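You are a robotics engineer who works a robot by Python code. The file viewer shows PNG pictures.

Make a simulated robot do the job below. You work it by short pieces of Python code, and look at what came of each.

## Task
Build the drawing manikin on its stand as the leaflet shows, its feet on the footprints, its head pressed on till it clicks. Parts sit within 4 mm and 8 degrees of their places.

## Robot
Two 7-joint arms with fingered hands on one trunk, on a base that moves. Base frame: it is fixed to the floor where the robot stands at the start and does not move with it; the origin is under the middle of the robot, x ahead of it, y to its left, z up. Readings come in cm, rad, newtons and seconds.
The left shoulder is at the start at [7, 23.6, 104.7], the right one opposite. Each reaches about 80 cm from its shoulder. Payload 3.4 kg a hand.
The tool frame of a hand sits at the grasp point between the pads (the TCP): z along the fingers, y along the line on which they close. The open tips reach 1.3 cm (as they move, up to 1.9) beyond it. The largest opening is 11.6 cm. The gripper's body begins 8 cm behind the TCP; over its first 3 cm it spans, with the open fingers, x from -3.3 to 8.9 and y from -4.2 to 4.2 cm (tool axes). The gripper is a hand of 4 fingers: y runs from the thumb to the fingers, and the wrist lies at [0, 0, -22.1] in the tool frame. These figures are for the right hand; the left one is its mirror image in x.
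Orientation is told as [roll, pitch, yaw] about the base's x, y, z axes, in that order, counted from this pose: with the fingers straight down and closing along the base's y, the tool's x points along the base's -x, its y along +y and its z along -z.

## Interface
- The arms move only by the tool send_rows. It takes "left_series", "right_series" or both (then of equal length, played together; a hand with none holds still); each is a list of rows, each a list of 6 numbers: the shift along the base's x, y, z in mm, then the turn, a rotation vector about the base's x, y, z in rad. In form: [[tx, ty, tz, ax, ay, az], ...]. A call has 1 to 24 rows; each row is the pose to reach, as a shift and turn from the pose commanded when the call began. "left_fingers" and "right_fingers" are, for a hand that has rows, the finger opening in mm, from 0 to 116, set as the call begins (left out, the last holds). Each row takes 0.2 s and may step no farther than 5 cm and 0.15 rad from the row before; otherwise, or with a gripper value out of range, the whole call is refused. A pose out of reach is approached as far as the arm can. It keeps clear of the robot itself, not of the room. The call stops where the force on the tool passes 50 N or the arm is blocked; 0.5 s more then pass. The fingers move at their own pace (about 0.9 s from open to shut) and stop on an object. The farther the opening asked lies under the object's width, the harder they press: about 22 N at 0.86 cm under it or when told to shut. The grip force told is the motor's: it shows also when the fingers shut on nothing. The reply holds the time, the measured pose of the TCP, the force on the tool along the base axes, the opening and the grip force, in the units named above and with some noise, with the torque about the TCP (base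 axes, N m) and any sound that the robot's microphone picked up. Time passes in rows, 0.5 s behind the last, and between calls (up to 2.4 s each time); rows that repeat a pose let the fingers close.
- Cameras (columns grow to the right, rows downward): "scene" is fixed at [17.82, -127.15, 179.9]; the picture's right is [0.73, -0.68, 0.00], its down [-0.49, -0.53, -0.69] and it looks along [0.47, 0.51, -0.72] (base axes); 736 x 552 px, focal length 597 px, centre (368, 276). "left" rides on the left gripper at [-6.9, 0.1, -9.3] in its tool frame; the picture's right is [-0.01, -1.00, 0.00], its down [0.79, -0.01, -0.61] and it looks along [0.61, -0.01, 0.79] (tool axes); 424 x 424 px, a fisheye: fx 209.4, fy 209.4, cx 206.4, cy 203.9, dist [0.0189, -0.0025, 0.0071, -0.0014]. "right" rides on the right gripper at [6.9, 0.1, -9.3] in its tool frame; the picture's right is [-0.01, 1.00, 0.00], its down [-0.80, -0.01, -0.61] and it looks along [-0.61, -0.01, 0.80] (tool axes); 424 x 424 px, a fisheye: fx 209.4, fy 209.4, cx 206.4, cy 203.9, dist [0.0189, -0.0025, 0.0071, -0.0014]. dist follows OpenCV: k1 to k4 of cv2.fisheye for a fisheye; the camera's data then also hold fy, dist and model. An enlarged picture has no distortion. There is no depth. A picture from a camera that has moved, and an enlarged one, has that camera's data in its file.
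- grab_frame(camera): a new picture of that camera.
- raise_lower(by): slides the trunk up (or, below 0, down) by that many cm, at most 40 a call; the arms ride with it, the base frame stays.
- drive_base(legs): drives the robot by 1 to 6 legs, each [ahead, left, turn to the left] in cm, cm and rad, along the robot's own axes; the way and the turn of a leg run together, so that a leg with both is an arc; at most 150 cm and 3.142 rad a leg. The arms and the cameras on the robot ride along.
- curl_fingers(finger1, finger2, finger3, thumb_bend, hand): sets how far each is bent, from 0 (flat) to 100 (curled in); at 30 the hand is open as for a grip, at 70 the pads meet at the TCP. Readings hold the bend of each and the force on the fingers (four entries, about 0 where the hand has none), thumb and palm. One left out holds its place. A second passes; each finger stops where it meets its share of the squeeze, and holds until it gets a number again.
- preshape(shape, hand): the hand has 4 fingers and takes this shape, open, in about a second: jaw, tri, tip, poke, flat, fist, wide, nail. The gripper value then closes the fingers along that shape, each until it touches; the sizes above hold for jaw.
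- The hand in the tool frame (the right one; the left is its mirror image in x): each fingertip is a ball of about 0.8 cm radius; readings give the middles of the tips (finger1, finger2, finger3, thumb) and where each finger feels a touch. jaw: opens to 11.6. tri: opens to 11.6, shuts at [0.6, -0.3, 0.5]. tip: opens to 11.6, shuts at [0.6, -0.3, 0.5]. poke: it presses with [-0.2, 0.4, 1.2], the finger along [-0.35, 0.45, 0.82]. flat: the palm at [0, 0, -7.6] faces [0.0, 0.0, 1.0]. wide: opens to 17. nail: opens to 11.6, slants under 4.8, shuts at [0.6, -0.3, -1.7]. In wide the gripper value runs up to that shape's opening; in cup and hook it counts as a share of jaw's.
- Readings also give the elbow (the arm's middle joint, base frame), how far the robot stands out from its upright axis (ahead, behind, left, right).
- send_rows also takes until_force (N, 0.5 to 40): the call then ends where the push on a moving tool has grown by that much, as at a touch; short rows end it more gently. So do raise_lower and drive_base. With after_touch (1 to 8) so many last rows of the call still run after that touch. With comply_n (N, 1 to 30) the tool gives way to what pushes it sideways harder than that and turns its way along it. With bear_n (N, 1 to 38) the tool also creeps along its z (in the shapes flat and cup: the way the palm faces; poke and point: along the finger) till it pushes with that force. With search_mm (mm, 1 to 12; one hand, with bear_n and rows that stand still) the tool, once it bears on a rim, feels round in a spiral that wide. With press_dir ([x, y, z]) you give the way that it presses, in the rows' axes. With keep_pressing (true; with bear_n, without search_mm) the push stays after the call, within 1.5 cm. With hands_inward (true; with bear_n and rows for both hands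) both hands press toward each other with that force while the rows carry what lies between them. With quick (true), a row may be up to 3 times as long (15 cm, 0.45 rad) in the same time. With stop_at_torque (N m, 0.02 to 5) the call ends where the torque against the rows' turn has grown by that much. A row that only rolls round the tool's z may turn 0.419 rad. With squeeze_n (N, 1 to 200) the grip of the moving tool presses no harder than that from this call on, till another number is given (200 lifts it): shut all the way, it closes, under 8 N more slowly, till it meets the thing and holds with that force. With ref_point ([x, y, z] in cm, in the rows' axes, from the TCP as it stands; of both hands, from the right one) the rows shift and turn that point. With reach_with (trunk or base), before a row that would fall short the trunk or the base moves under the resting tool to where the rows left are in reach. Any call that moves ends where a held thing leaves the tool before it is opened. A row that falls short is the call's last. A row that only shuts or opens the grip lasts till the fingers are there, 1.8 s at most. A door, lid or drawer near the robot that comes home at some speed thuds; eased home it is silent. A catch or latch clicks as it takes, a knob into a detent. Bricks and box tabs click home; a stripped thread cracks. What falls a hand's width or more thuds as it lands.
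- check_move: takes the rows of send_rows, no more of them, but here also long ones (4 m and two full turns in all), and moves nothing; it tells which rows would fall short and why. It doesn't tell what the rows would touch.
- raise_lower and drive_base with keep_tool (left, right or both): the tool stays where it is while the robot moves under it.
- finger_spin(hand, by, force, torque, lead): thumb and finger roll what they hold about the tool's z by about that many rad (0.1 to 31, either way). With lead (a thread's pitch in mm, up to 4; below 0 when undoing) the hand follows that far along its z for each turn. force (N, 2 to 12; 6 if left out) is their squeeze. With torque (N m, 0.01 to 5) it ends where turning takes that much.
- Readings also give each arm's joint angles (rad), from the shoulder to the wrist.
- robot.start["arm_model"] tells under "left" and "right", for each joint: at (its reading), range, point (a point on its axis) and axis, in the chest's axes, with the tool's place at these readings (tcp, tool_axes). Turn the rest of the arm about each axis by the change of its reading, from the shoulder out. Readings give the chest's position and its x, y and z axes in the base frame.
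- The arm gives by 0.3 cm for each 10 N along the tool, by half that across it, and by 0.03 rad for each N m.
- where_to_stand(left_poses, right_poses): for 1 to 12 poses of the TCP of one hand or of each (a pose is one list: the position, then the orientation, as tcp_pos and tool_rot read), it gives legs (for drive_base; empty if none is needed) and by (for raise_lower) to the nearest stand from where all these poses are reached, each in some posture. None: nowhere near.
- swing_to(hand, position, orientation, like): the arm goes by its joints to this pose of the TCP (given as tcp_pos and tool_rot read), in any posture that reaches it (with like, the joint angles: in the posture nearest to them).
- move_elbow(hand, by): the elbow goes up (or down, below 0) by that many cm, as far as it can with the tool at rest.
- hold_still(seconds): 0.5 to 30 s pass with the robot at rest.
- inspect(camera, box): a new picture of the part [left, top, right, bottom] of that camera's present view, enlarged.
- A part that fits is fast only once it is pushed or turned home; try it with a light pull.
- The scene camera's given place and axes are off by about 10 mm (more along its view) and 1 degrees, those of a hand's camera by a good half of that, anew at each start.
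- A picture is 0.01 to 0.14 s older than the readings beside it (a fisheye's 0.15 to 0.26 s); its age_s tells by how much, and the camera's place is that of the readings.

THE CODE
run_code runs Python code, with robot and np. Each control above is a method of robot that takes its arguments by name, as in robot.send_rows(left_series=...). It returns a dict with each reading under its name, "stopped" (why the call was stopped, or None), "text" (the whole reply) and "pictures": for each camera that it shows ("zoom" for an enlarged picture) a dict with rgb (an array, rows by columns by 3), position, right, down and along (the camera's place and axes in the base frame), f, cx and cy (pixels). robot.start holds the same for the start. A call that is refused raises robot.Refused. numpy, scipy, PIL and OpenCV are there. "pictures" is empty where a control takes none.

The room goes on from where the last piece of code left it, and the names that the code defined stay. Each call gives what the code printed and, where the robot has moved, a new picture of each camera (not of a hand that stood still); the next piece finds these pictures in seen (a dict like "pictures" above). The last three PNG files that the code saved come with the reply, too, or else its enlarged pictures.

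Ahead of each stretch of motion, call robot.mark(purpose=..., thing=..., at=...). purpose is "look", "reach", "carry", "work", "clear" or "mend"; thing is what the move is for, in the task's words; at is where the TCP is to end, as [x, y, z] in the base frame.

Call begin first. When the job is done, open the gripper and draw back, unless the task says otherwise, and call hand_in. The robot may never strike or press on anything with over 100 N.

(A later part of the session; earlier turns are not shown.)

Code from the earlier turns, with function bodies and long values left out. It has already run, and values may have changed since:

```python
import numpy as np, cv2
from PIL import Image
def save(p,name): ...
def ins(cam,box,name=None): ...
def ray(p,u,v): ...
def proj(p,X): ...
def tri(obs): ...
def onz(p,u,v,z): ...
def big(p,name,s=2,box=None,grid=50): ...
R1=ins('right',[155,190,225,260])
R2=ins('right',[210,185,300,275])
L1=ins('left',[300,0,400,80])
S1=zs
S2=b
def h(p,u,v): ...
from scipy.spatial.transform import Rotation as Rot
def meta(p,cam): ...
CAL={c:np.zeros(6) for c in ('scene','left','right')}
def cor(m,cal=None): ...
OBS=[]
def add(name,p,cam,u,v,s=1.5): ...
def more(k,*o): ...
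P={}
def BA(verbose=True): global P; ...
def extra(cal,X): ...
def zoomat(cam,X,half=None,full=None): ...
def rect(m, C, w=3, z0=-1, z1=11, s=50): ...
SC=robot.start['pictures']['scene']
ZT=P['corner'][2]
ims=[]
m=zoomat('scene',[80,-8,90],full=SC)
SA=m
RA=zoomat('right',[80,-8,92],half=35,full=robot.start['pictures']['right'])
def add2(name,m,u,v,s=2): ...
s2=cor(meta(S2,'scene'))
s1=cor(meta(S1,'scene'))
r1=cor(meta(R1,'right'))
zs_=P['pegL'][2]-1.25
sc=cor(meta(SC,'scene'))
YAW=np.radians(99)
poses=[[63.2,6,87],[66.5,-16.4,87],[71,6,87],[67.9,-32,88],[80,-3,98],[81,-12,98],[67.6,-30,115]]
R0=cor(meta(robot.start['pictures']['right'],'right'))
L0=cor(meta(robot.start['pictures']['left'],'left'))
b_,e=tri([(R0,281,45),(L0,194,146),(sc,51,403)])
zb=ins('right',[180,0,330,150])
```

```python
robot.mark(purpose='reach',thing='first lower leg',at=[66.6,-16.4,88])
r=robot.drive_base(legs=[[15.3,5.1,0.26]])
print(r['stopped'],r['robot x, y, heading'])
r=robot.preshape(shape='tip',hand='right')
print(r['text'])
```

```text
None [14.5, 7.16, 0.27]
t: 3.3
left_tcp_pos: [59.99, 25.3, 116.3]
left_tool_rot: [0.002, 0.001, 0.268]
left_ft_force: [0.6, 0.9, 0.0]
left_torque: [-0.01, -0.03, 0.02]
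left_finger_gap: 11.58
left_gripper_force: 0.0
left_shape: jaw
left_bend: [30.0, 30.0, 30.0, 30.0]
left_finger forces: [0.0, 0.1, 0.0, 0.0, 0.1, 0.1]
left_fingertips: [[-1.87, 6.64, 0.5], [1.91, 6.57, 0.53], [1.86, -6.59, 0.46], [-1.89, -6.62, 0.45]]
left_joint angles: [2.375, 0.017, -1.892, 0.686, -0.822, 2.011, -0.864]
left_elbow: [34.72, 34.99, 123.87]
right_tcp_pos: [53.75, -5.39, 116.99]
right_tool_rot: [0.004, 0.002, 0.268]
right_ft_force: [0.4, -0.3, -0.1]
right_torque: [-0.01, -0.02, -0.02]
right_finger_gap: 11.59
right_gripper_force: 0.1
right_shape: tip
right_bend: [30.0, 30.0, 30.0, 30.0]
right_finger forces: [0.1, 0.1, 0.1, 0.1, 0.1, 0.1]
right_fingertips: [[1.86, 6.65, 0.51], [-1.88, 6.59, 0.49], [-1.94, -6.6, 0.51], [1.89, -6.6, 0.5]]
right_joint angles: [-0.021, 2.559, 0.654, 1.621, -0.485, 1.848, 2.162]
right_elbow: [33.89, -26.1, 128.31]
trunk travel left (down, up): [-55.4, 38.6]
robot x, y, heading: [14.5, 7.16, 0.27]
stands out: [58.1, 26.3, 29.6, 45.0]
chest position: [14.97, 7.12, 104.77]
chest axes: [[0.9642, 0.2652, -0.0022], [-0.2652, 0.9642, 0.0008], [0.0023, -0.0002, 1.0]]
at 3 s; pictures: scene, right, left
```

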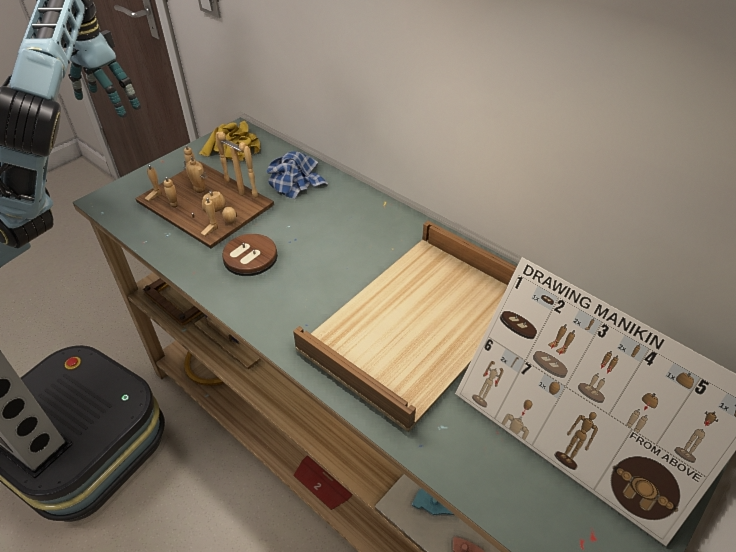

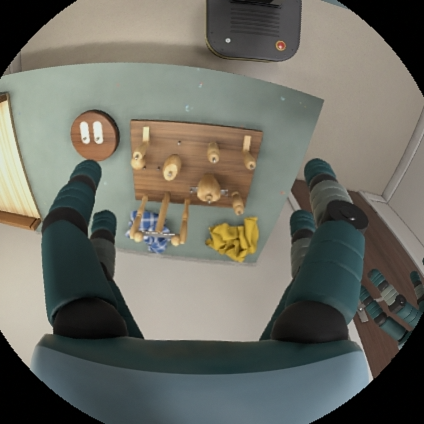

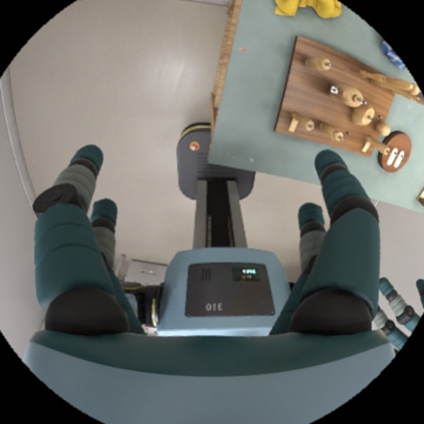

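```python
for i in range(3):
    g=robot.grab_frame(camera='right'); p=g['pictures']['right']; print(np.round(p['position'],3),np.round(np.array(p['along'])*1000,1),g.get('right_tcp_pos'),g.get('right_tool_rot'))
P['thighB']=np.array([74.93,7.78,90.1]); P['headtop']=np.array([70.79,-17.29,85.5])
TILES=[]
def tiles(cam,names,file='l1.png',w=1.5,cols=6,T=200):
    # tiles centred on predicted points, +-w cm wide
    global TILES
    full=robot.grab_frame(camera=cam)['pictures'][cam]; out=[]; TL=[]
    for n in names:
        X=P[n]; m=zoomat(cam,X,full=full); q=cor(m); u,v=proj(q,X)[0]
        ppc=m['f']/((X-q['position'])@q['along']); k=w*ppc/(T/2)
        gx,gy=np.meshgrid(np.arange(T)-T/2,np.arange(T)-T/2)
        im=cv2.remap(m['rgb'],(u+gx*k).astype(np.float32),(v+gy*k).astype(np.float32),cv2.INTER_CUBIC)
        c=T//2
        for a0,a1 in ((0,c-45),(c+45,T)):
            cv2.line(im,(a0,c),(a1,c),(0,255,0),1); cv2.line(im,(c,a0),(c,a1),(0,255,0),1)
        cv2.circle(im,(c,c),1,(255,0,0),-1); cv2.putText(im,n,(3,14),0,.5,(255,255,0),1)
        out.append(im); TL.append((n,m,u,v,k))
    while len(out)%cols: out.append(np.zeros((T,T,3),np.uint8))
    Image.fromarray(np.vstack([np.hstack(out[i:i+cols]) for i in range(0,len(out),cols)])).save(file)
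    return dict(t=TL,cols=cols,T=T)
def take(TL,d,s=1.0):
    # d: name -> absolute pixel in the montage
    T=TL['T']
    for i,(n,m,u,v,k) in enumerate(TL['t']):
        if n in d:
            x,y=d[n]; x-=(i%TL['cols'])*T+T/2; y-=(i//TL['cols'])*T+T/2
            assert abs(x)<T/2 and abs(y)<T/2,n
            mm={a:b for a,b in m.items() if a!='rgb'}
            OBS.append((n,mm,u+x*k,v+y*k,s))
NM=['pegL','pegR','shinR','shinL','thighF','thighB','neck','pelvis','shL','shR','emptyF','peg2','ballL','ballR','upL','upR','corner','cornerL']
TR=tiles('right',NM,'l1.png'); TLf=tiles('left',NM,'l2.png'); TS=tiles('scene',NM,'l3.png')
```

```text
[ 47.08  -7.25 126.31] [ 585.4  155.3 -795.8] None None
[ 47.08  -7.25 126.31] [ 585.4  155.3 -795.8] None None
[ 47.08  -7.25 126.31] [ 585.4  155.3 -795.8] None None
at 3 s; pictures: l1.png, l2.png, l3.png
```

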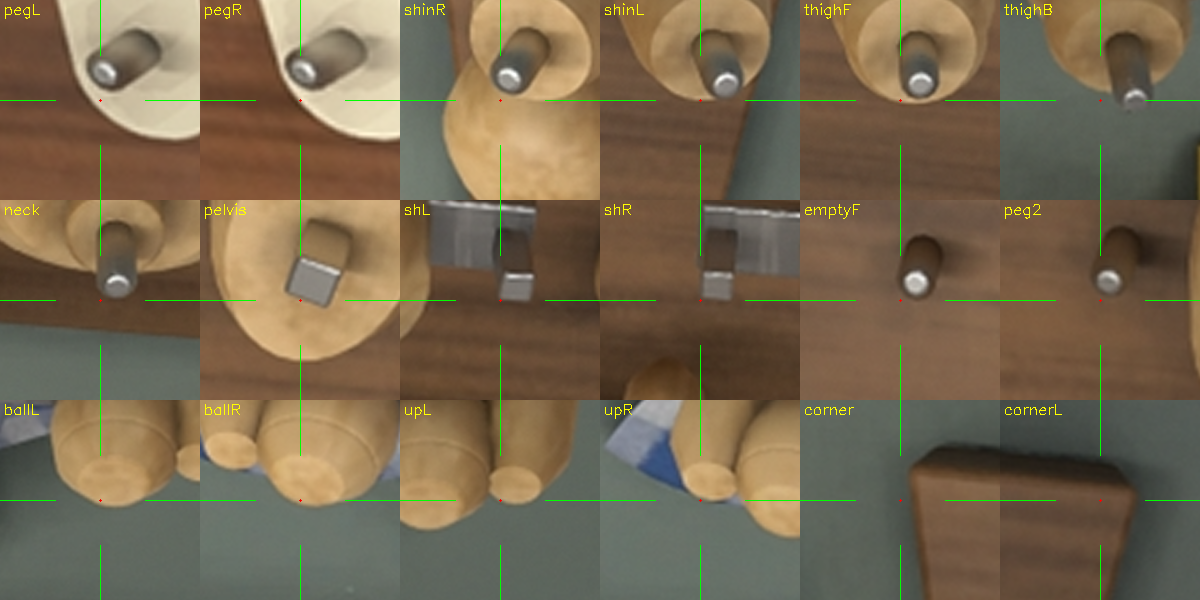

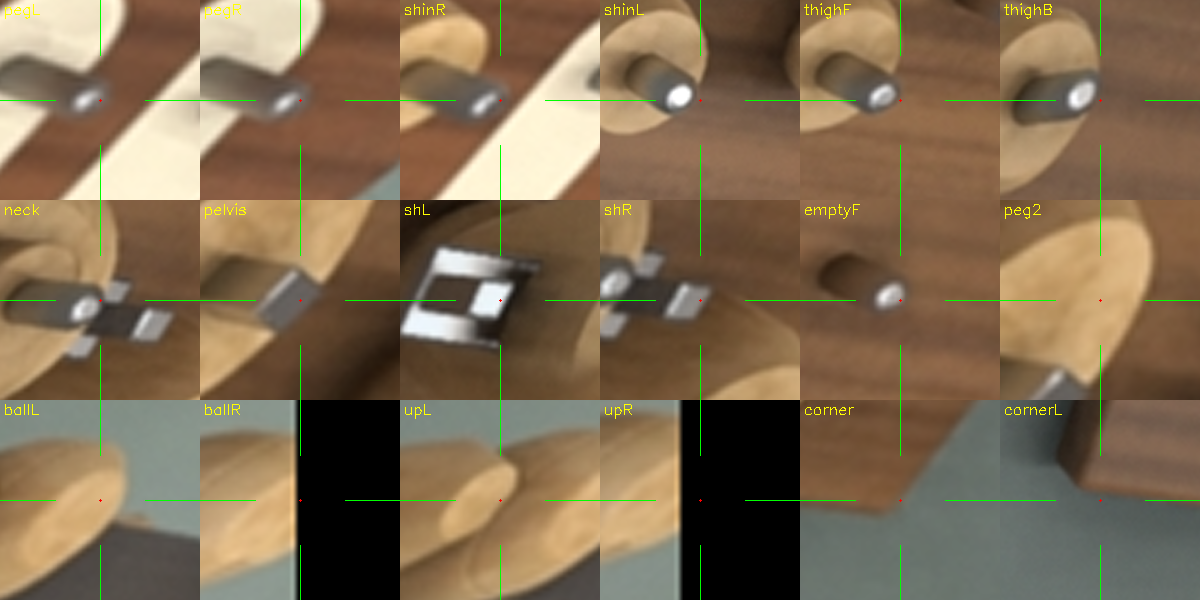

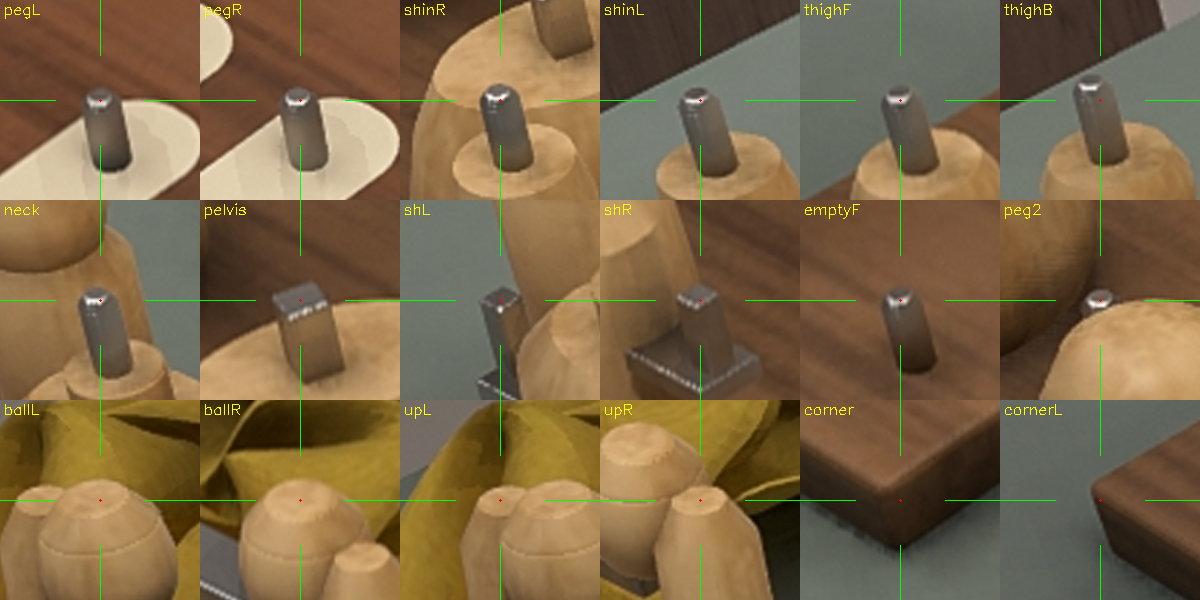

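```python
OBS[:]=[(o[0],o[1],o[2],o[3],5.0) for o in OBS if not (o[0] in NM and o[1]['cam']=='scene') and o[0] not in('corner','cornerL','cornerB')]
take(TR,dict(pegL=(104,73),pegR=(302,72),shinR=(508,80),shinL=(726,85),thighF=(920,86),thighB=(1135,100),neck=(117,287),pelvis=(313,283),shL=(517,288),shR=(718,287),emptyF=(915,284),peg2=(1107,283),ballL=(114,487),ballR=(314,487),upL=(515,486),upR=(710,482)))
take(TLf,dict(pegL=(88,100),pegR=(288,101),shinR=(487,103),shinL=(680,96),thighF=(882,96),thighB=(1083,95),neck=(86,308),pelvis=(289,299),shL=(492,299),shR=(688,302),emptyF=(890,296),upL=(479,501)),1.5)
take(TS,dict(pegL=(99,95),pegR=(297,95),shinR=(497,92),shinL=(696,94),thighF=(898,93),thighB=(1090,82),neck=(95,294),pelvis=(298,296),shL=(500,297),shR=(696,294),emptyF=(898,294),peg2=(1099,296),ballL=(101,499),ballR=(301,499),upL=(501,499),upR=(700,500)),0.8)
def extra(cal,X):
    e=[]
    for grp in (['pegL','pegR'],['blue','blue2','cyan'],['emptyF','peg2','peg3'],['shinL','shinR'],['shL','shR'],['thighF','thighB'],['ballL','ballR']):
        z=np.array([X[g][2] for g in grp if g in X]); e+=list((z-z.mean())/0.03)
    return np.array(e)
BA()
```

```text
scene [-0.04  0.54 -0.44] [ 0.94 -0.46 -0.32]
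left [0.07 0.25 0.51] [-0.25 -0.07 -0.31]
right [-0.06  0.12 -0.04] [ 0.53  0.33 -0.28]
ballL [78.7  -4.99 98.33] [('r', 2.0), ('r', 0.4), ('s', 0.3)]
ballR [ 79.92 -12.72  98.36] [('r', 2.4), ('r', 0.7), ('s', 0.3)]
blue [ 79.35 -32.23  79.8 ] [('r', 1.9), ('s', 1.6)]
blue2 [ 77.71 -32.02  79.8 ] [('r', 1.6), ('s', 1.3)]
cyan [ 81.21 -27.03  79.8 ] [('r', 0.9), ('s', 0.8)]
emptyF [64.34 -8.77 82.47] [('r', 1.8), ('l', 1.0), ('r', 0.3), ('l', 0.3), ('s', 0.3)]
neck [71.6   0.09 91.95] [('r', 2.8), ('l', 0.7), ('r', 0.2), ('l', 0.5), ('s', 0.1)]
peg2 [ 72.08 -12.33  82.48] [('r', 0.6), ('l', 1.1), ('r', 0.2), ('s', 0.2)]
peg3 [ 72.68 -16.09  82.48] [('l', 2.6), ('s', 2.2)]
pegL [ 66.97 -28.17  83.33] [('r', 2.4), ('l', 0.9), ('r', 0.6), ('l', 0.2), ('s', 0.3)]
pegR [ 67.54 -31.76  83.33] [('r', 2.9), ('l', 1.0), ('r', 0.3), ('l', 0.2), ('s', 0.1)]
pelvis [70.4  -9.14 86.54] [('r', 1.9), ('l', 0.6), ('r', 0.1), ('l', 0.4), ('s', 0.1)]
shL [70.98  3.89 88.71] [('l', 0.6), ('r', 0.3), ('l', 0.8), ('s', 0.1)]
shR [72.22 -3.75 88.71] [('r', 2.7), ('l', 0.9), ('r', 0.2), ('l', 0.7), ('s', 0.1)]
shinL [62.43  6.27 90.51] [('l', 0.4), ('r', 0.4), ('l', 1.0), ('s', 0.1)]
shinR [ 66.03 -16.12  90.53] [('r', 1.1), ('l', 1.1), ('r', 0.3), ('l', 0.4), ('s', 0.2)]
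thighB [74.38  8.17 90.31] [('r', 0.4), ('l', 0.3), ('s', 0.2)]
thighF [63.13 -1.27 90.32] [('r', 3.9), ('l', 0.8), ('r', 0.4), ('l', 0.7), ('s', 0.2)]
upL [78.31 -3.78 97.94] [('r', 2.2), ('r', 0.4), ('l', 0.4), ('s', 0.2)]
upR [ 80.04 -14.03  97.91] [('r', 1.6), ('r', 0.2), ('s', 0.1)]
at 3 s; pictures: none, as the robot has not moved
```

```python
R00=np.diag([-1.,1,-1])
ST={'r':r}
def Rof(rpy): return Rot.from_euler('xyz',rpy).as_matrix()@R00
def pose(): r=ST['r']; return np.array(r['right_tcp_pos'],float),Rof(r['right_tool_rot'])
def show(r):
    print('stop:',r['stopped'],'| t',r['t'],'tcp',r['right_tcp_pos'],'rot',np.degrees(r['right_tool_rot']),'F',r['right_ft_force'],'T',r['right_torque'],'gap',r['right_finger_gap'],'grip',r['right_gripper_force'])
    print('   tips',r['right_fingertips'],'ff',r['right_finger forces'])
    for l in r['text'].split('\n'):
        if not l.startswith(('left_','t:','trunk','robot x','stands','chest','right_tcp','right_tool','right_ft','right_torque','right_finger','right_grip','right_shape','right_bend','right_elbow')): print('   ',l)
def mkrows(way,v=3.0,w=0.12,ease=True,nmin=2):
    # way: list of (pos, R); corners rounded by smoothing
    p0,R0_=pose(); pts_=[(p0,R0_)]+[(np.array(p,float),R if R is not None else R0_) for p,R in way]
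    Q=np.array([np.r_[p-p0,Rot.from_matrix(R@R0_.T).as_rotvec()] for p,R in pts_])
    d=np.maximum(np.linalg.norm(np.diff(Q[:,:3],axis=0),axis=1)/v,np.linalg.norm(np.diff(Q[:,3:],axis=0),axis=1)/w)+1e-6
    s=np.r_[0,np.cumsum(d)]; L=s[-1]
    n=int(min(24,max(nmin,np.ceil(L*(1.2 if ease else 1)))))
    t=np.arange(1,n+1)/n
    if ease:
        a=1/6; vm=1/(1-a); t=np.where(t<a,vm*t**2/(2*a),np.where(t>1-a,1-vm*(1-t)**2/(2*a),vm*(t-a/2)))
    rows=np.stack([np.interp(t*L,s,Q[:,k]) for k in range(6)],1); rows[:,:3]*=10
    return rows.tolist()
def go(way,v=3.0,w=0.12,ease=True,nmin=2,hold=0,**kw):
    rows=mkrows(way,v,w,ease,nmin); rows+= [rows[-1]]*hold
    r=robot.send_rows(right_series=rows,**kw); ST['r']=r; show(r); return r
TY=np.radians(9.1)
RG=Rof([0,0,TY+np.pi/2])
way=[([66.0,-16.1,100],RG)]
print(robot.check_move(right_series=mkrows(way))['text'])
r=go(way,right_fingers=45)
```

```text
every row is in reach
right fingertips at the last pose, as now bent (base frame): [[59.8, -19.0, 99.6], [59.2, -15.3, 99.6], [72.2, -13.2, 99.6], [72.8, -17.0, 99.6]]
stop: None | t 7.4 tcp [65.99, -16.09, 100.07] rot [ 0.    0.11 99.06] F [0.0, 0.9, -1.0] T [0.01, 0.03, 0.01] gap 4.48 grip 0.1
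   tips [[1.91, 3.18, 0.51], [-1.94, 3.0, 0.5], [-1.93, -3.08, 0.54], [1.85, -3.12, 0.54]] ff [0.0, 0.0, 0.1, 0.0, 0.1, 0.0]
    right_joint angles: [-0.394, 2.087, 0.651, 1.728, -1.072, 1.677, 0.559]
    right joints allow a turn about the tool's z of: [2.618, -3.491]
at 7 s; pictures: scene, right
```

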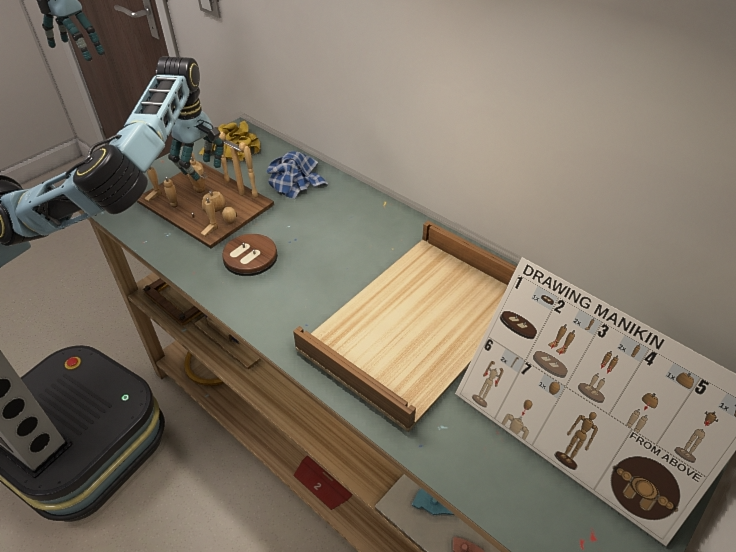

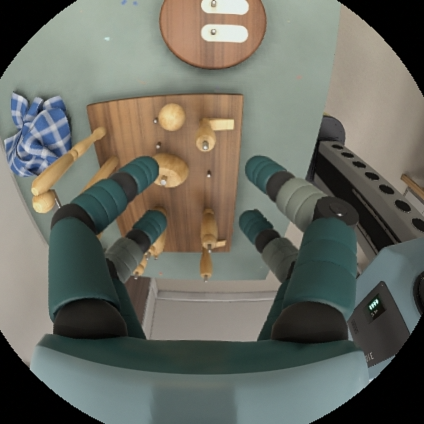

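```python
p_,R_=pose()
P['f1']=p_+R_@np.array(r['right_fingertips'][0]); P['th']=p_+R_@np.array(r['right_fingertips'][3])
P['f2']=p_+R_@np.array(r['right_fingertips'][1]); P['f3']=p_+R_@np.array(r['right_fingertips'][2])
TR=tiles('right',['pegL','pegR','shinR','shinL','thighF','pelvis','emptyF','peg2','peg3','ballR','upR','headtop'],'l1.png')
TF=tiles('right',['f1','th','f2','f3'],'l2.png',cols=4,T=300)
m=zoomat('right',[67,-14,84],half=60); big(m,'l3.png')
```

```text
at 7 s; pictures: l1.png, l2.png, l3.png
```

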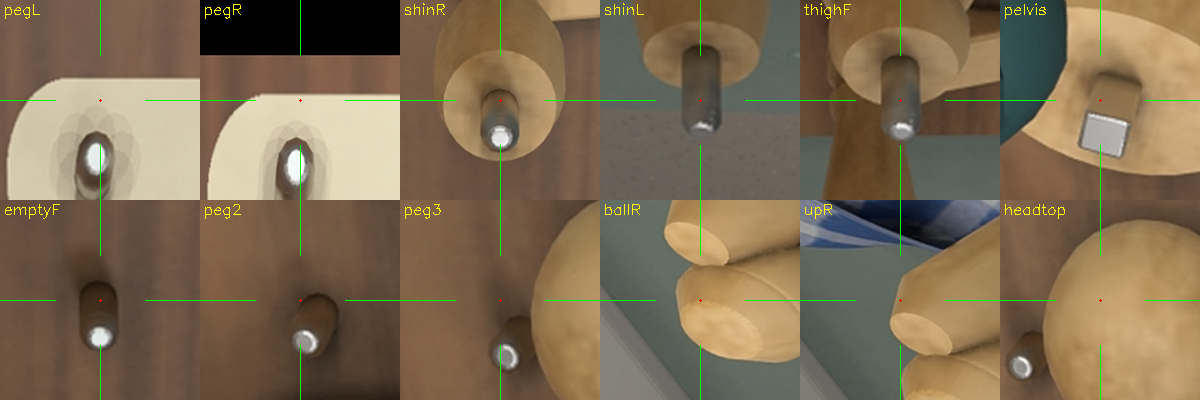

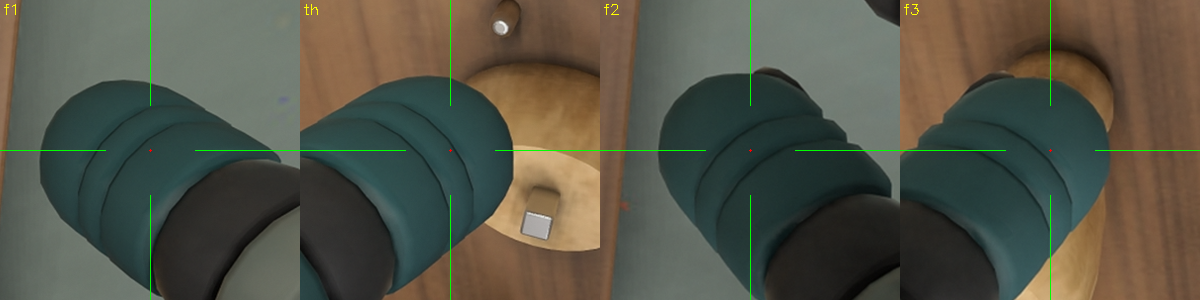

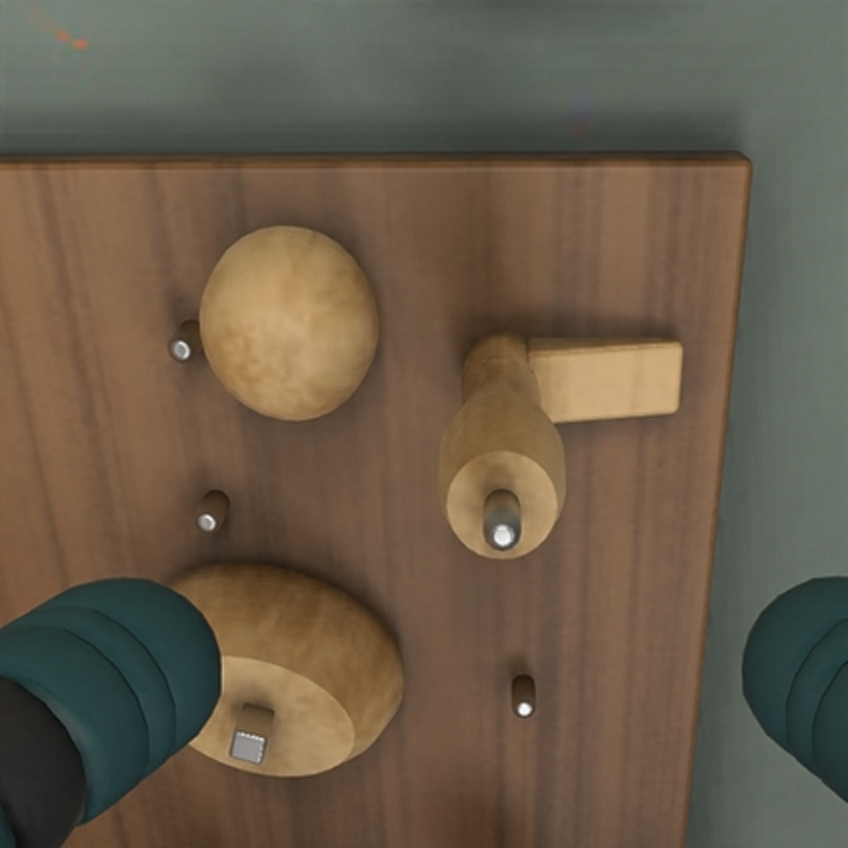

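```python
take(TR,dict(pegL=(96,158),pegR=(295,166),shinR=(500,137),shinL=(703,128),thighF=(902,131),pelvis=(1105,135),emptyF=(99,338),peg2=(305,342),peg3=(506,356),ballR=(723,331),upR=(921,335)))
TAN=[]
def taketan(TL,d):
    T=TL['T']
    for i,(n,m,u,v,k) in enumerate(TL['t']):
        for x,y in d.get(n,[]):
            TAN.append((P[n].copy(),{a:b for a,b in m.items() if a!='rgb'},u+(x-i*T-T/2)*k,v+(y-T/2)*k))
taketan(TF,dict(f1=[(40,165),(125,80),(62,105)],th=[(513,158),(437,76),(495,102)],f2=[(659,150),(742,73),(680,96)],f3=[(1110,148),(1033,78),(1088,98)]))
_extra0=extra
def extra(cal,X):
    d=[]
    for C,m_,u,v in TAN:
        o,dd=ray(cor(m_,cal),u,v); d.append(np.linalg.norm(np.cross(C-o,dd)))
    d=np.array(d); ST['rb']=d
    return np.r_[_extra0(cal,X),(d-d.mean())/0.04,(d.mean()-0.8)/0.05]
BA(); print(ST['rb'])
q=cor(m); ZT=P['emptyF'][2]-1.25
def H(u,v,z,q_=None): return onz(q_ or q,u/2-.25,v/2-.25,z)
t1,t2=H(682,342,ZT+.5),H(678,413,ZT+.5); a1,a2=H(528,351,ZT+1.5),H(555,422,ZT+1.5)
print(t1,t2,a1,a2)
tm=(t1+t2)/2; d=P['shinR']-tm; print('foot dir',np.degrees(np.arctan2(d[1],d[0])))
d=P['pegL']-P['pegR']; print('peg line',np.degrees(np.arctan2(d[1],d[0]))-90,np.linalg.norm(d))
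mS=zoomat('right',[66,-29,82],half=45); big(mS,'l1.png')
```

```text
scene [-0.18  0.46  0.48] [ 1.03 -0.68 -0.31]
left [-0.05  0.65  0.61] [-0.23 -0.12 -0.51]
right [ 0.09  0.08 -0.19] [ 0.6   0.59 -0.2 ]
ballL [78.29 -4.72 98.52] [('r', 2.4), ('r', 0.1), ('s', 0.1)]
ballR [ 79.48 -12.41  98.53] [('r', 3.0), ('r', 1.0), ('s', 0.3), ('r', 0.6)]
blue [ 78.96 -31.74  80.02] [('r', 1.5), ('s', 1.3)]
blue2 [ 77.34 -31.54  80.02] [('r', 1.2), ('s', 1.0)]
cyan [ 80.82 -26.57  80.02] [('r', 0.6), ('s', 0.5)]
emptyF [64.   -8.44 82.76] [('r', 1.5), ('l', 1.3), ('r', 0.1), ('l', 0.3), ('s', 0.2), ('r', 0.2)]
neck [71.22  0.34 92.2 ] [('r', 2.2), ('l', 0.3), ('r', 0.3), ('l', 0.5), ('s', 0.1)]
peg2 [ 71.7  -11.97  82.76] [('r', 0.6), ('l', 1.2), ('r', 0.3), ('s', 0.2), ('r', 0.3)]
peg3 [ 72.29 -15.55  82.75] [('l', 0.9), ('s', 5.0), ('r', 0.1)]
pegL [ 66.68 -27.73  83.54] [('r', 1.7), ('l', 1.1), ('r', 1.3), ('l', 0.4), ('s', 0.3), ('r', 0.3)]
pegR [ 67.27 -31.31  83.54] [('r', 1.9), ('l', 1.4), ('r', 1.2), ('l', 0.4), ('s', 0.3), ('r', 0.5)]
pelvis [70.03 -8.83 86.79] [('r', 1.5), ('l', 0.8), ('r', 0.3), ('l', 0.6), ('s', 0.3), ('r', 0.4)]
shL [70.59  4.14 88.98] [('l', 1.0), ('r', 0.1), ('l', 0.9), ('s', 0.3)]
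shR [71.83 -3.47 88.98] [('r', 2.3), ('l', 1.3), ('r', 0.3), ('l', 0.5), ('s', 0.2)]
shinL [62.08  6.49 90.77] [('l', 0.5), ('r', 0.4), ('l', 0.7), ('s', 0.3), ('r', 0.6)]
shinR [ 65.72 -15.79  90.76] [('r', 0.9), ('l', 2.2), ('r', 0.5), ('l', 0.6), ('s', 0.2), ('r', 0.4)]
thighB [73.96  8.39 90.59] [('r', 0.2), ('l', 0.3), ('s', 0.2)]
thighF [62.79 -1.02 90.6 ] [('r', 3.4), ('l', 1.3), ('r', 0.6), ('l', 1.0), ('s', 0.2), ('r', 0.3)]
upL [77.89 -3.52 98.14] [('r', 2.2), ('r', 0.4), ('l', 0.5), ('s', 0.1)]
upR [ 79.63 -13.7   98.09] [('r', 2.0), ('r', 0.7), ('s', 0.3), ('r', 0.5)]
[0.85 0.77 0.83 0.79 0.81 0.84 0.67 0.83 0.74 0.78 0.78 0.79]
[ 62.12 -17.14  82.01] [ 61.85 -15.71  82.01] [ 65.32 -16.7   83.01] [ 64.53 -15.4   83.01]
foot dir 9.688377732706781
peg line 9.281872287272876 3.62357787054687
at 7 s; pictures: l1.png
```

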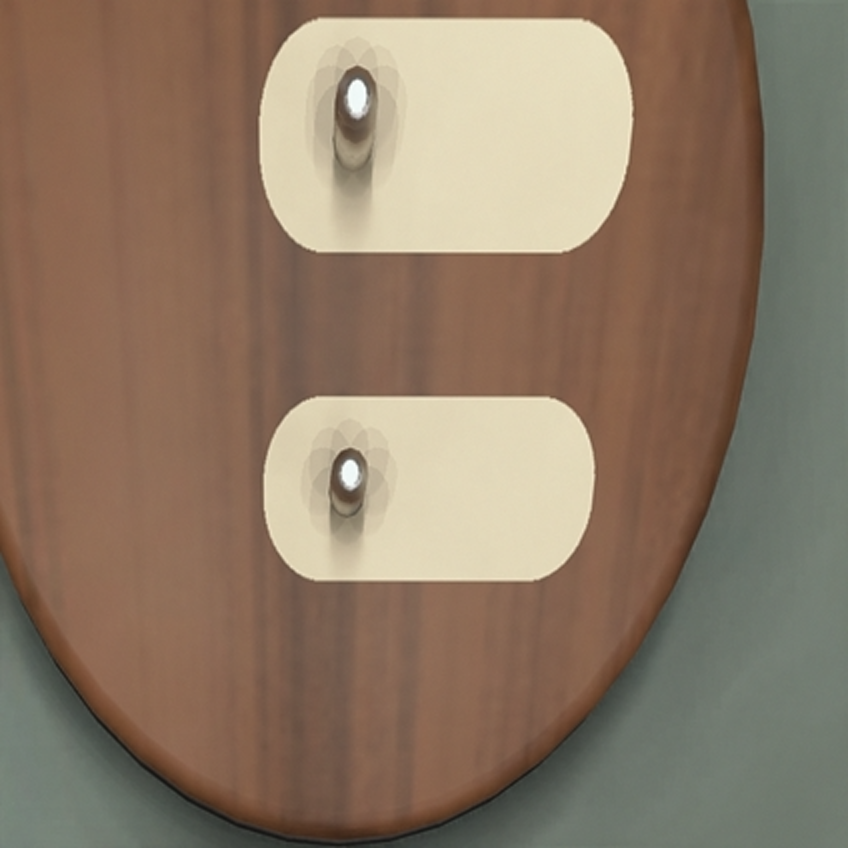

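```python
TY=np.radians(9.3); RG=Rof([0,0,TY+np.pi/2])
PIN=np.array([1.88,0.0,0.5])
def tcp_for(X,R=None,pin=None): 
    R=RG if R is None else R
    return np.array(X,float)-R@(PIN if pin is None else np.array(pin))
G=P['shinR']-[0,0,2.8]
T1=tcp_for(G); print(T1)
robot.mark(purpose='reach',thing='first lower leg',at=T1.tolist())
r=go([(T1+[0,0,6],RG),(T1,RG)],v=2.0,right_fingers=40)
TR=tiles('right',['shinR','emptyF','peg2','peg3','pegL','shinL'],'l1.png')
m=zoomat('right',G,half=60); big(m,'l2.png')
ms=zoomat('scene',G); save(ms,'l3.png')
```

```text
[ 65.42 -13.93  88.46]
stop: None | t 9.5 tcp [65.52, -14.01, 88.37] rot [-0.17 -0.06 99.47] F [1.8, 0.1, 0.0] T [0.04, 0.01, 0.01] gap 3.93 grip 0.1
   tips [[1.93, 2.84, 0.41], [-1.97, 2.88, 0.45], [-1.92, -2.82, 0.47], [1.9, -2.79, 0.48]] ff [0.0, 0.1, 0.0, 0.0, 0.1, 0.0]
    right_joint angles: [-0.553, 2.03, 0.559, 1.92, -1.222, 1.396, 0.668]
    right joints allow a turn about the tool's z of: [2.618, -3.665]
at 9 s; pictures: scene, right, l1.png, l2.png, l3.png
```

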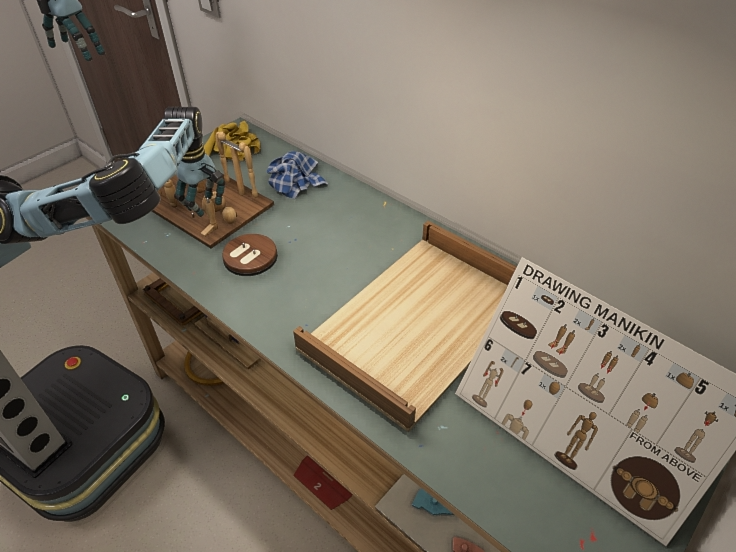

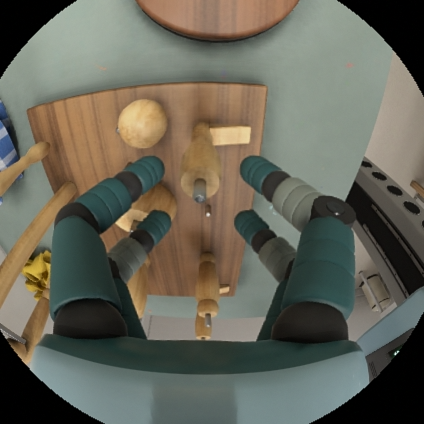

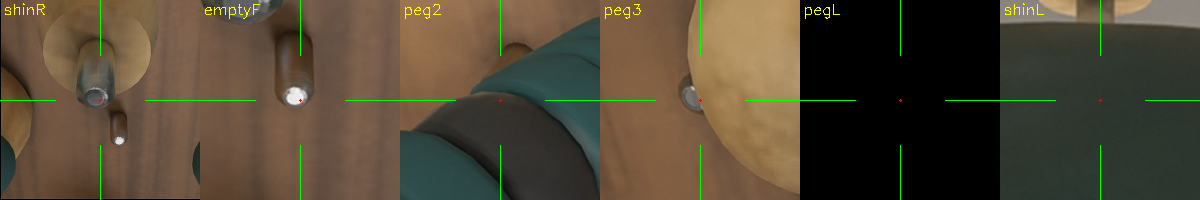

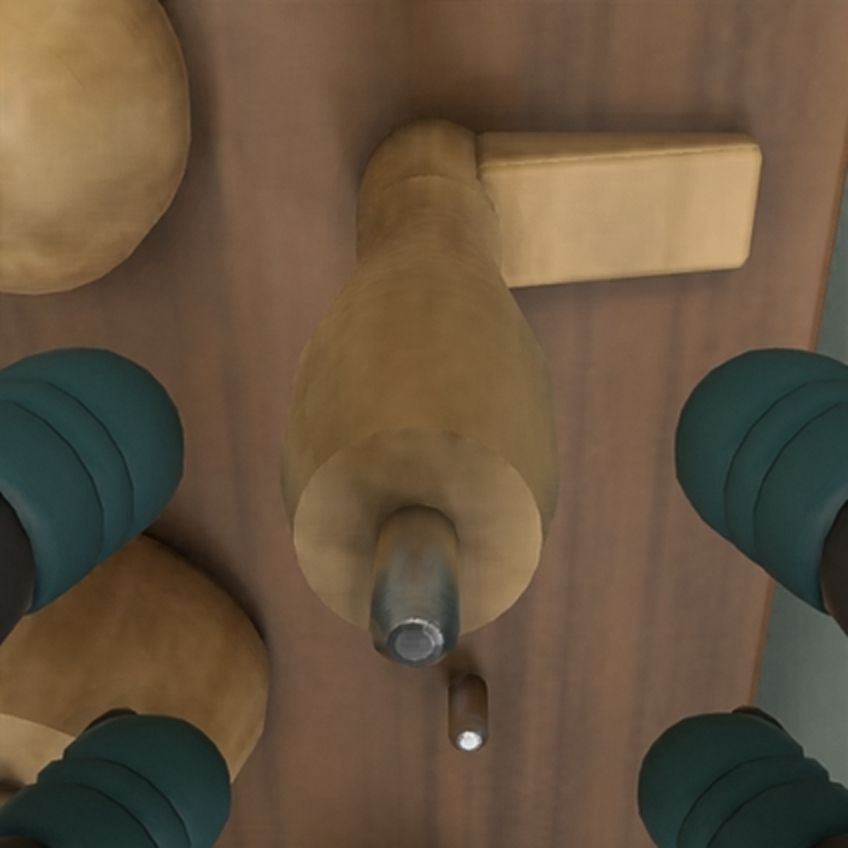

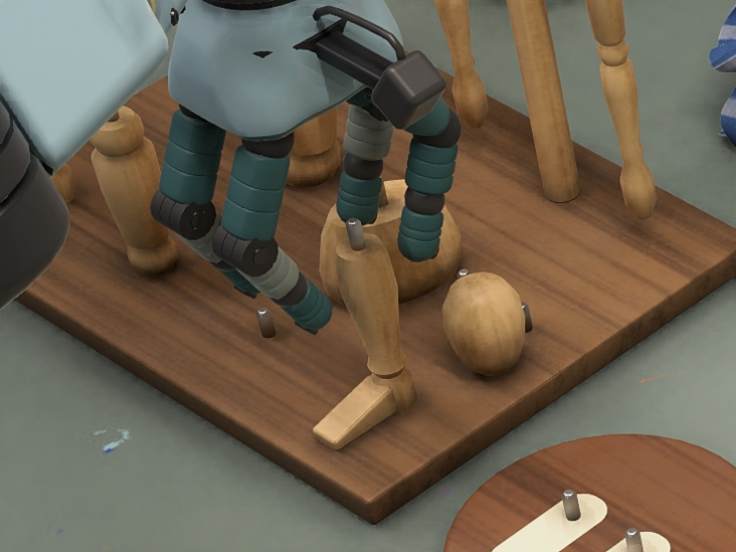

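```python
take(TR,dict(emptyF=(294,96),peg3=(690,97)))
OBS.append(('shinR',{a:b for a,b in m.items() if a!='rgb'},416/2-.25,640/2-.25,1.0))
# camera mount in the tool frame, from the readings so far
MT=[]
def logmount(r,m_):
    p=np.array(r['right_tcp_pos']);R=Rof(r['right_tool_rot']); MT.append((R.T@(m_['position']-p),Rot.from_matrix(R.T@m_['M']).as_rotvec()))
logmount(robot.start,meta(robot.start['pictures']['right'],'right'))
ms_=[o[1] for o in OBS if o[1]['cam']=='right']
def near(pos): return min(ms_,key=lambda a:np.linalg.norm(a['position']-pos))
logmount({'right_tcp_pos':[53.75,-5.39,116.99],'right_tool_rot':[0.004,0.002,0.268]},near([47,-7,126]))
logmount({'right_tcp_pos':[65.99,-16.09,100.07],'right_tool_rot':np.radians([0,.11,99.06])},near([67,-23,109]))
logmount(r,m)
for a_,b_ in MT: print(a_,np.round(np.degrees(b_),2))
def toolof(m_):
    t=np.mean([a for a,b in MT],0); Rm=Rot.from_rotvec([b for a,b in MT]).mean().as_matrix()
    R=m_['M']@Rm.T; return m_['position']-R@t,R
p_,R_=toolof(m); print(p_,np.degrees(Rot.from_matrix(R_@R00.T).as_euler('xyz')))
mm={a:b for a,b in m.items() if a!='rgb'}
for i,pp in ((0,[(675,452),(775,348),(700,378)]),(3,[(184,450),(85,348),(160,380)]),(1,[(638,795),(715,713),(660,738)]),(2,[(231,790),(150,714),(210,737)])):
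    for u,v in pp: TAN.append((p_+R_@np.array(r['right_fingertips'][i]),mm,u/2-.25,v/2-.25))
BA(False); print(CAL['right'][:3],np.degrees(CAL['right'][3:]),ST['rb'])
for n in ('shinR','pegL','pegR','emptyF'): print(n,P[n])
print('in tool',R_.T@(P['shinR']-p_))
print([ (o[0],np.round(proj(cor(o[1]),P[o[0]])[0]-o[2:4],1)) for o in OBS if o[1]['cam']=='right' and o[0] in('shinR','emptyF','pegR')])
```

```text
[ 6.82 -0.05 -9.15] [-29.21 -29.38  87.05]
[ 6.94  0.01 -9.31] [-29.03 -29.58  87.01]
[ 6.99  0.06 -9.26] [-29.24 -29.36  86.93]
[ 6.87  0.16 -9.33] [-29.11 -29.41  86.93]
[ 65.4  -14.    88.43] [-0.2  -0.02 99.52]
[ 0.16  0.07 -0.23] [ 0.64  0.5  -0.35] [0.79 0.81 0.82 0.83 0.84 0.89 0.61 0.88 0.73 0.82 0.79 0.84 0.81 0.75 0.8  0.79 0.74 0.79 0.83 0.82 0.83 0.83 0.76 0.82]
shinR [ 65.72 -15.83  90.71]
pegL [ 66.7  -27.8   83.51]
pegR [ 67.28 -31.38  83.51]
emptyF [64.02 -8.47 82.68]
in tool [ 1.85 -0.02 -2.28]
[('pegR', array([-2.4, -1.2])), ('shinR', array([-0.4,  0.3])), ('emptyF', array([ 0.3, -0.1])), ('pegR', array([0.4, 1.1])), ('shinR', array([0.2, 0.2])), ('emptyF', array([0.3, 0.7])), ('pegR', array([ 0.4, -0. ])), ('shinR', array([-0.8, -0.7])), ('emptyF', array([-1.2, -1.1])), ('emptyF', array([2. , 0.8])), ('shinR', array([1. , 0.9]))]
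at 9 s; pictures: none, as the robot has not moved
```

```python
def pose():
    return toolof(meta(robot.grab_frame(camera='right')['pictures']['right'],'right'))
def still(n=1,**kw):
    r=robot.send_rows(right_series=[[0]*6]*n,**kw); ST['r']=r; show(r); return r
def after(r):
    logmount(r,meta(robot.grab_frame(camera='right')['pictures']['right'],'right'))
r=still(3,right_fingers=0,squeeze_n=12)
m=zoomat('right',G,half=60); big(m,'l2.png'); after(r); print(pose()[0])
```

```text
stop: None | t 11.5 tcp [65.52, -14.0, 88.39] rot [-0.17 -0.06 99.47] F [0.4, 0.3, 0.9] T [-0.02, 0.01, 0.02] gap 1.23 grip 2.2
   tips [[1.89, 1.82, 0.57], [-1.98, 0.71, 0.37], [-1.92, -0.72, 0.4], [1.92, -1.88, 0.48]] ff [0.9, 0.0, 0.1, 0.0, 1.3, 0.1]
    right_mean force: [0.08, -0.05, 0.09]
    right_touch: [[1.79, 1.16, 0.48], -, -, [1.82, -1.11, 0.55]]
    right_joint angles: [-0.553, 2.03, 0.559, 1.922, -1.222, 1.396, 0.668]
    right joints allow a turn about the tool's z of: [2.618, -3.665]
[ 65.43 -14.    88.44]
at 12 s; pictures: scene, right, l2.png
```

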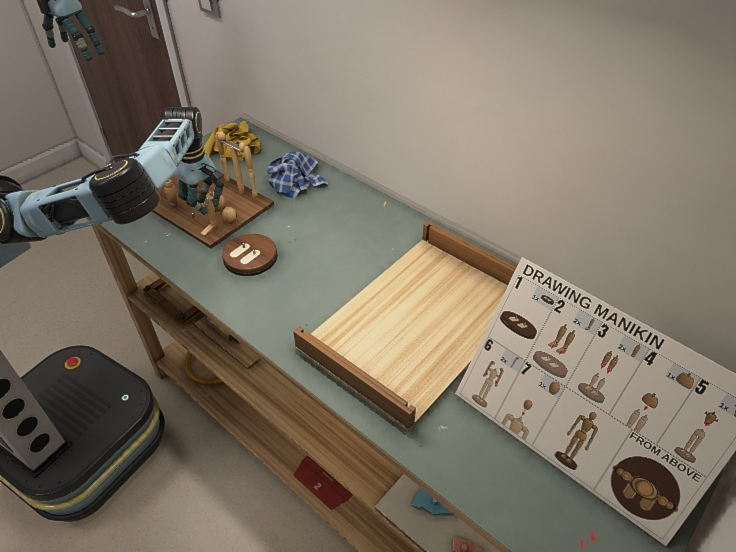

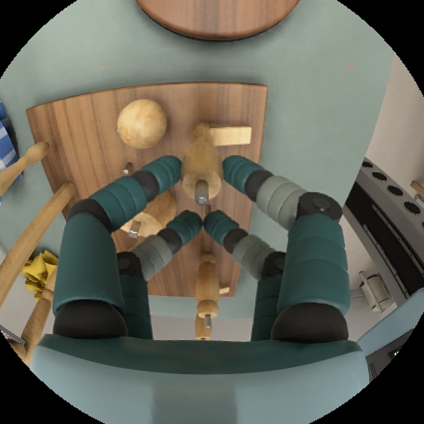

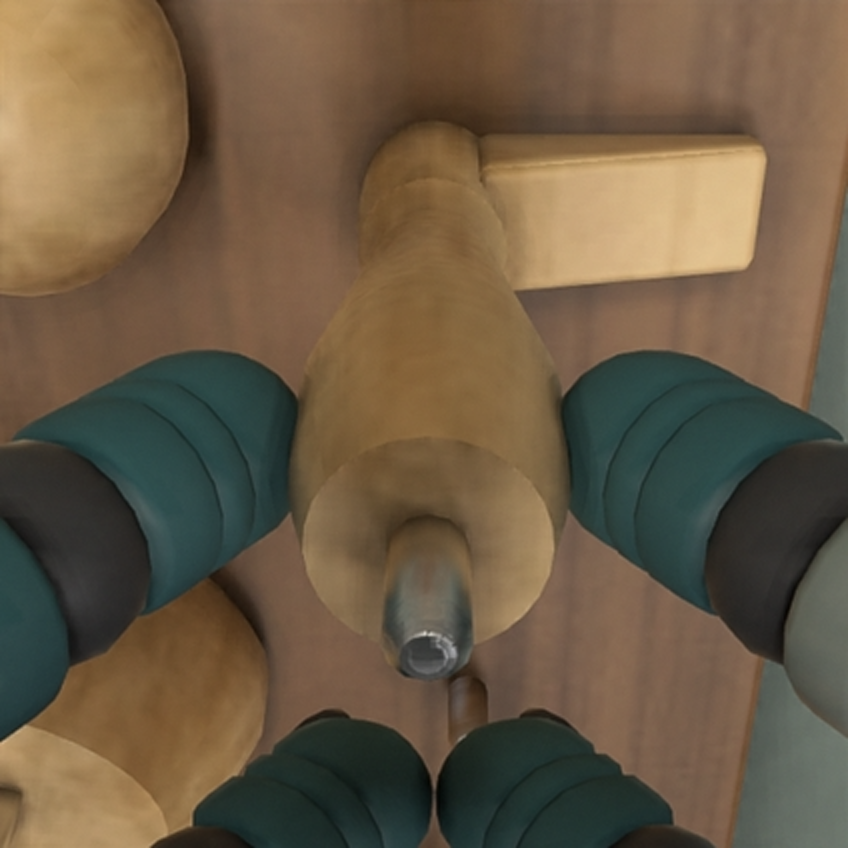

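```python
mref=m
p0,R0_=pose(); GR=(p0.copy(),R0_.copy())
robot.mark(purpose='carry',thing='first lower leg',at=(p0+P['pegR']-P['shinR']+[0,0,8.0]).tolist())
r=go([(p0+[0,0,3.5],R0_)],v=0.7,until_force=6)
m=zoomat('right',G+[0,0,3.5],half=60); big(m,'l2.png'); after(r); print(pose()[0])
ms=zoomat('scene',G); save(ms,'l3.png')
```

```text
stop: None | t 13.5 tcp [65.45, -13.84, 91.92] rot [-0.17 -0.06 99.47] F [0.3, 0.1, -0.2] T [0.01, 0.0, -0.01] gap 1.16 grip 5.6
   tips [[1.89, 1.63, 0.54], [-1.89, 0.64, 0.37], [-1.9, -0.54, 0.34], [1.87, -1.67, 0.46]] ff [5.3, 0.0, 0.1, 0.0, 5.3, 0.1]
    right_touch: [[1.85, 1.07, 0.52], -, -, [1.82, -1.06, 0.52]]
    right_joint angles: [-0.49, 2.047, 0.585, 1.892, -1.164, 1.475, 0.651]
    right joints allow a turn about the tool's z of: [2.618, -3.665]
[ 65.28 -13.91  91.96]
at 14 s; pictures: scene, right, l2.png, l3.png
```

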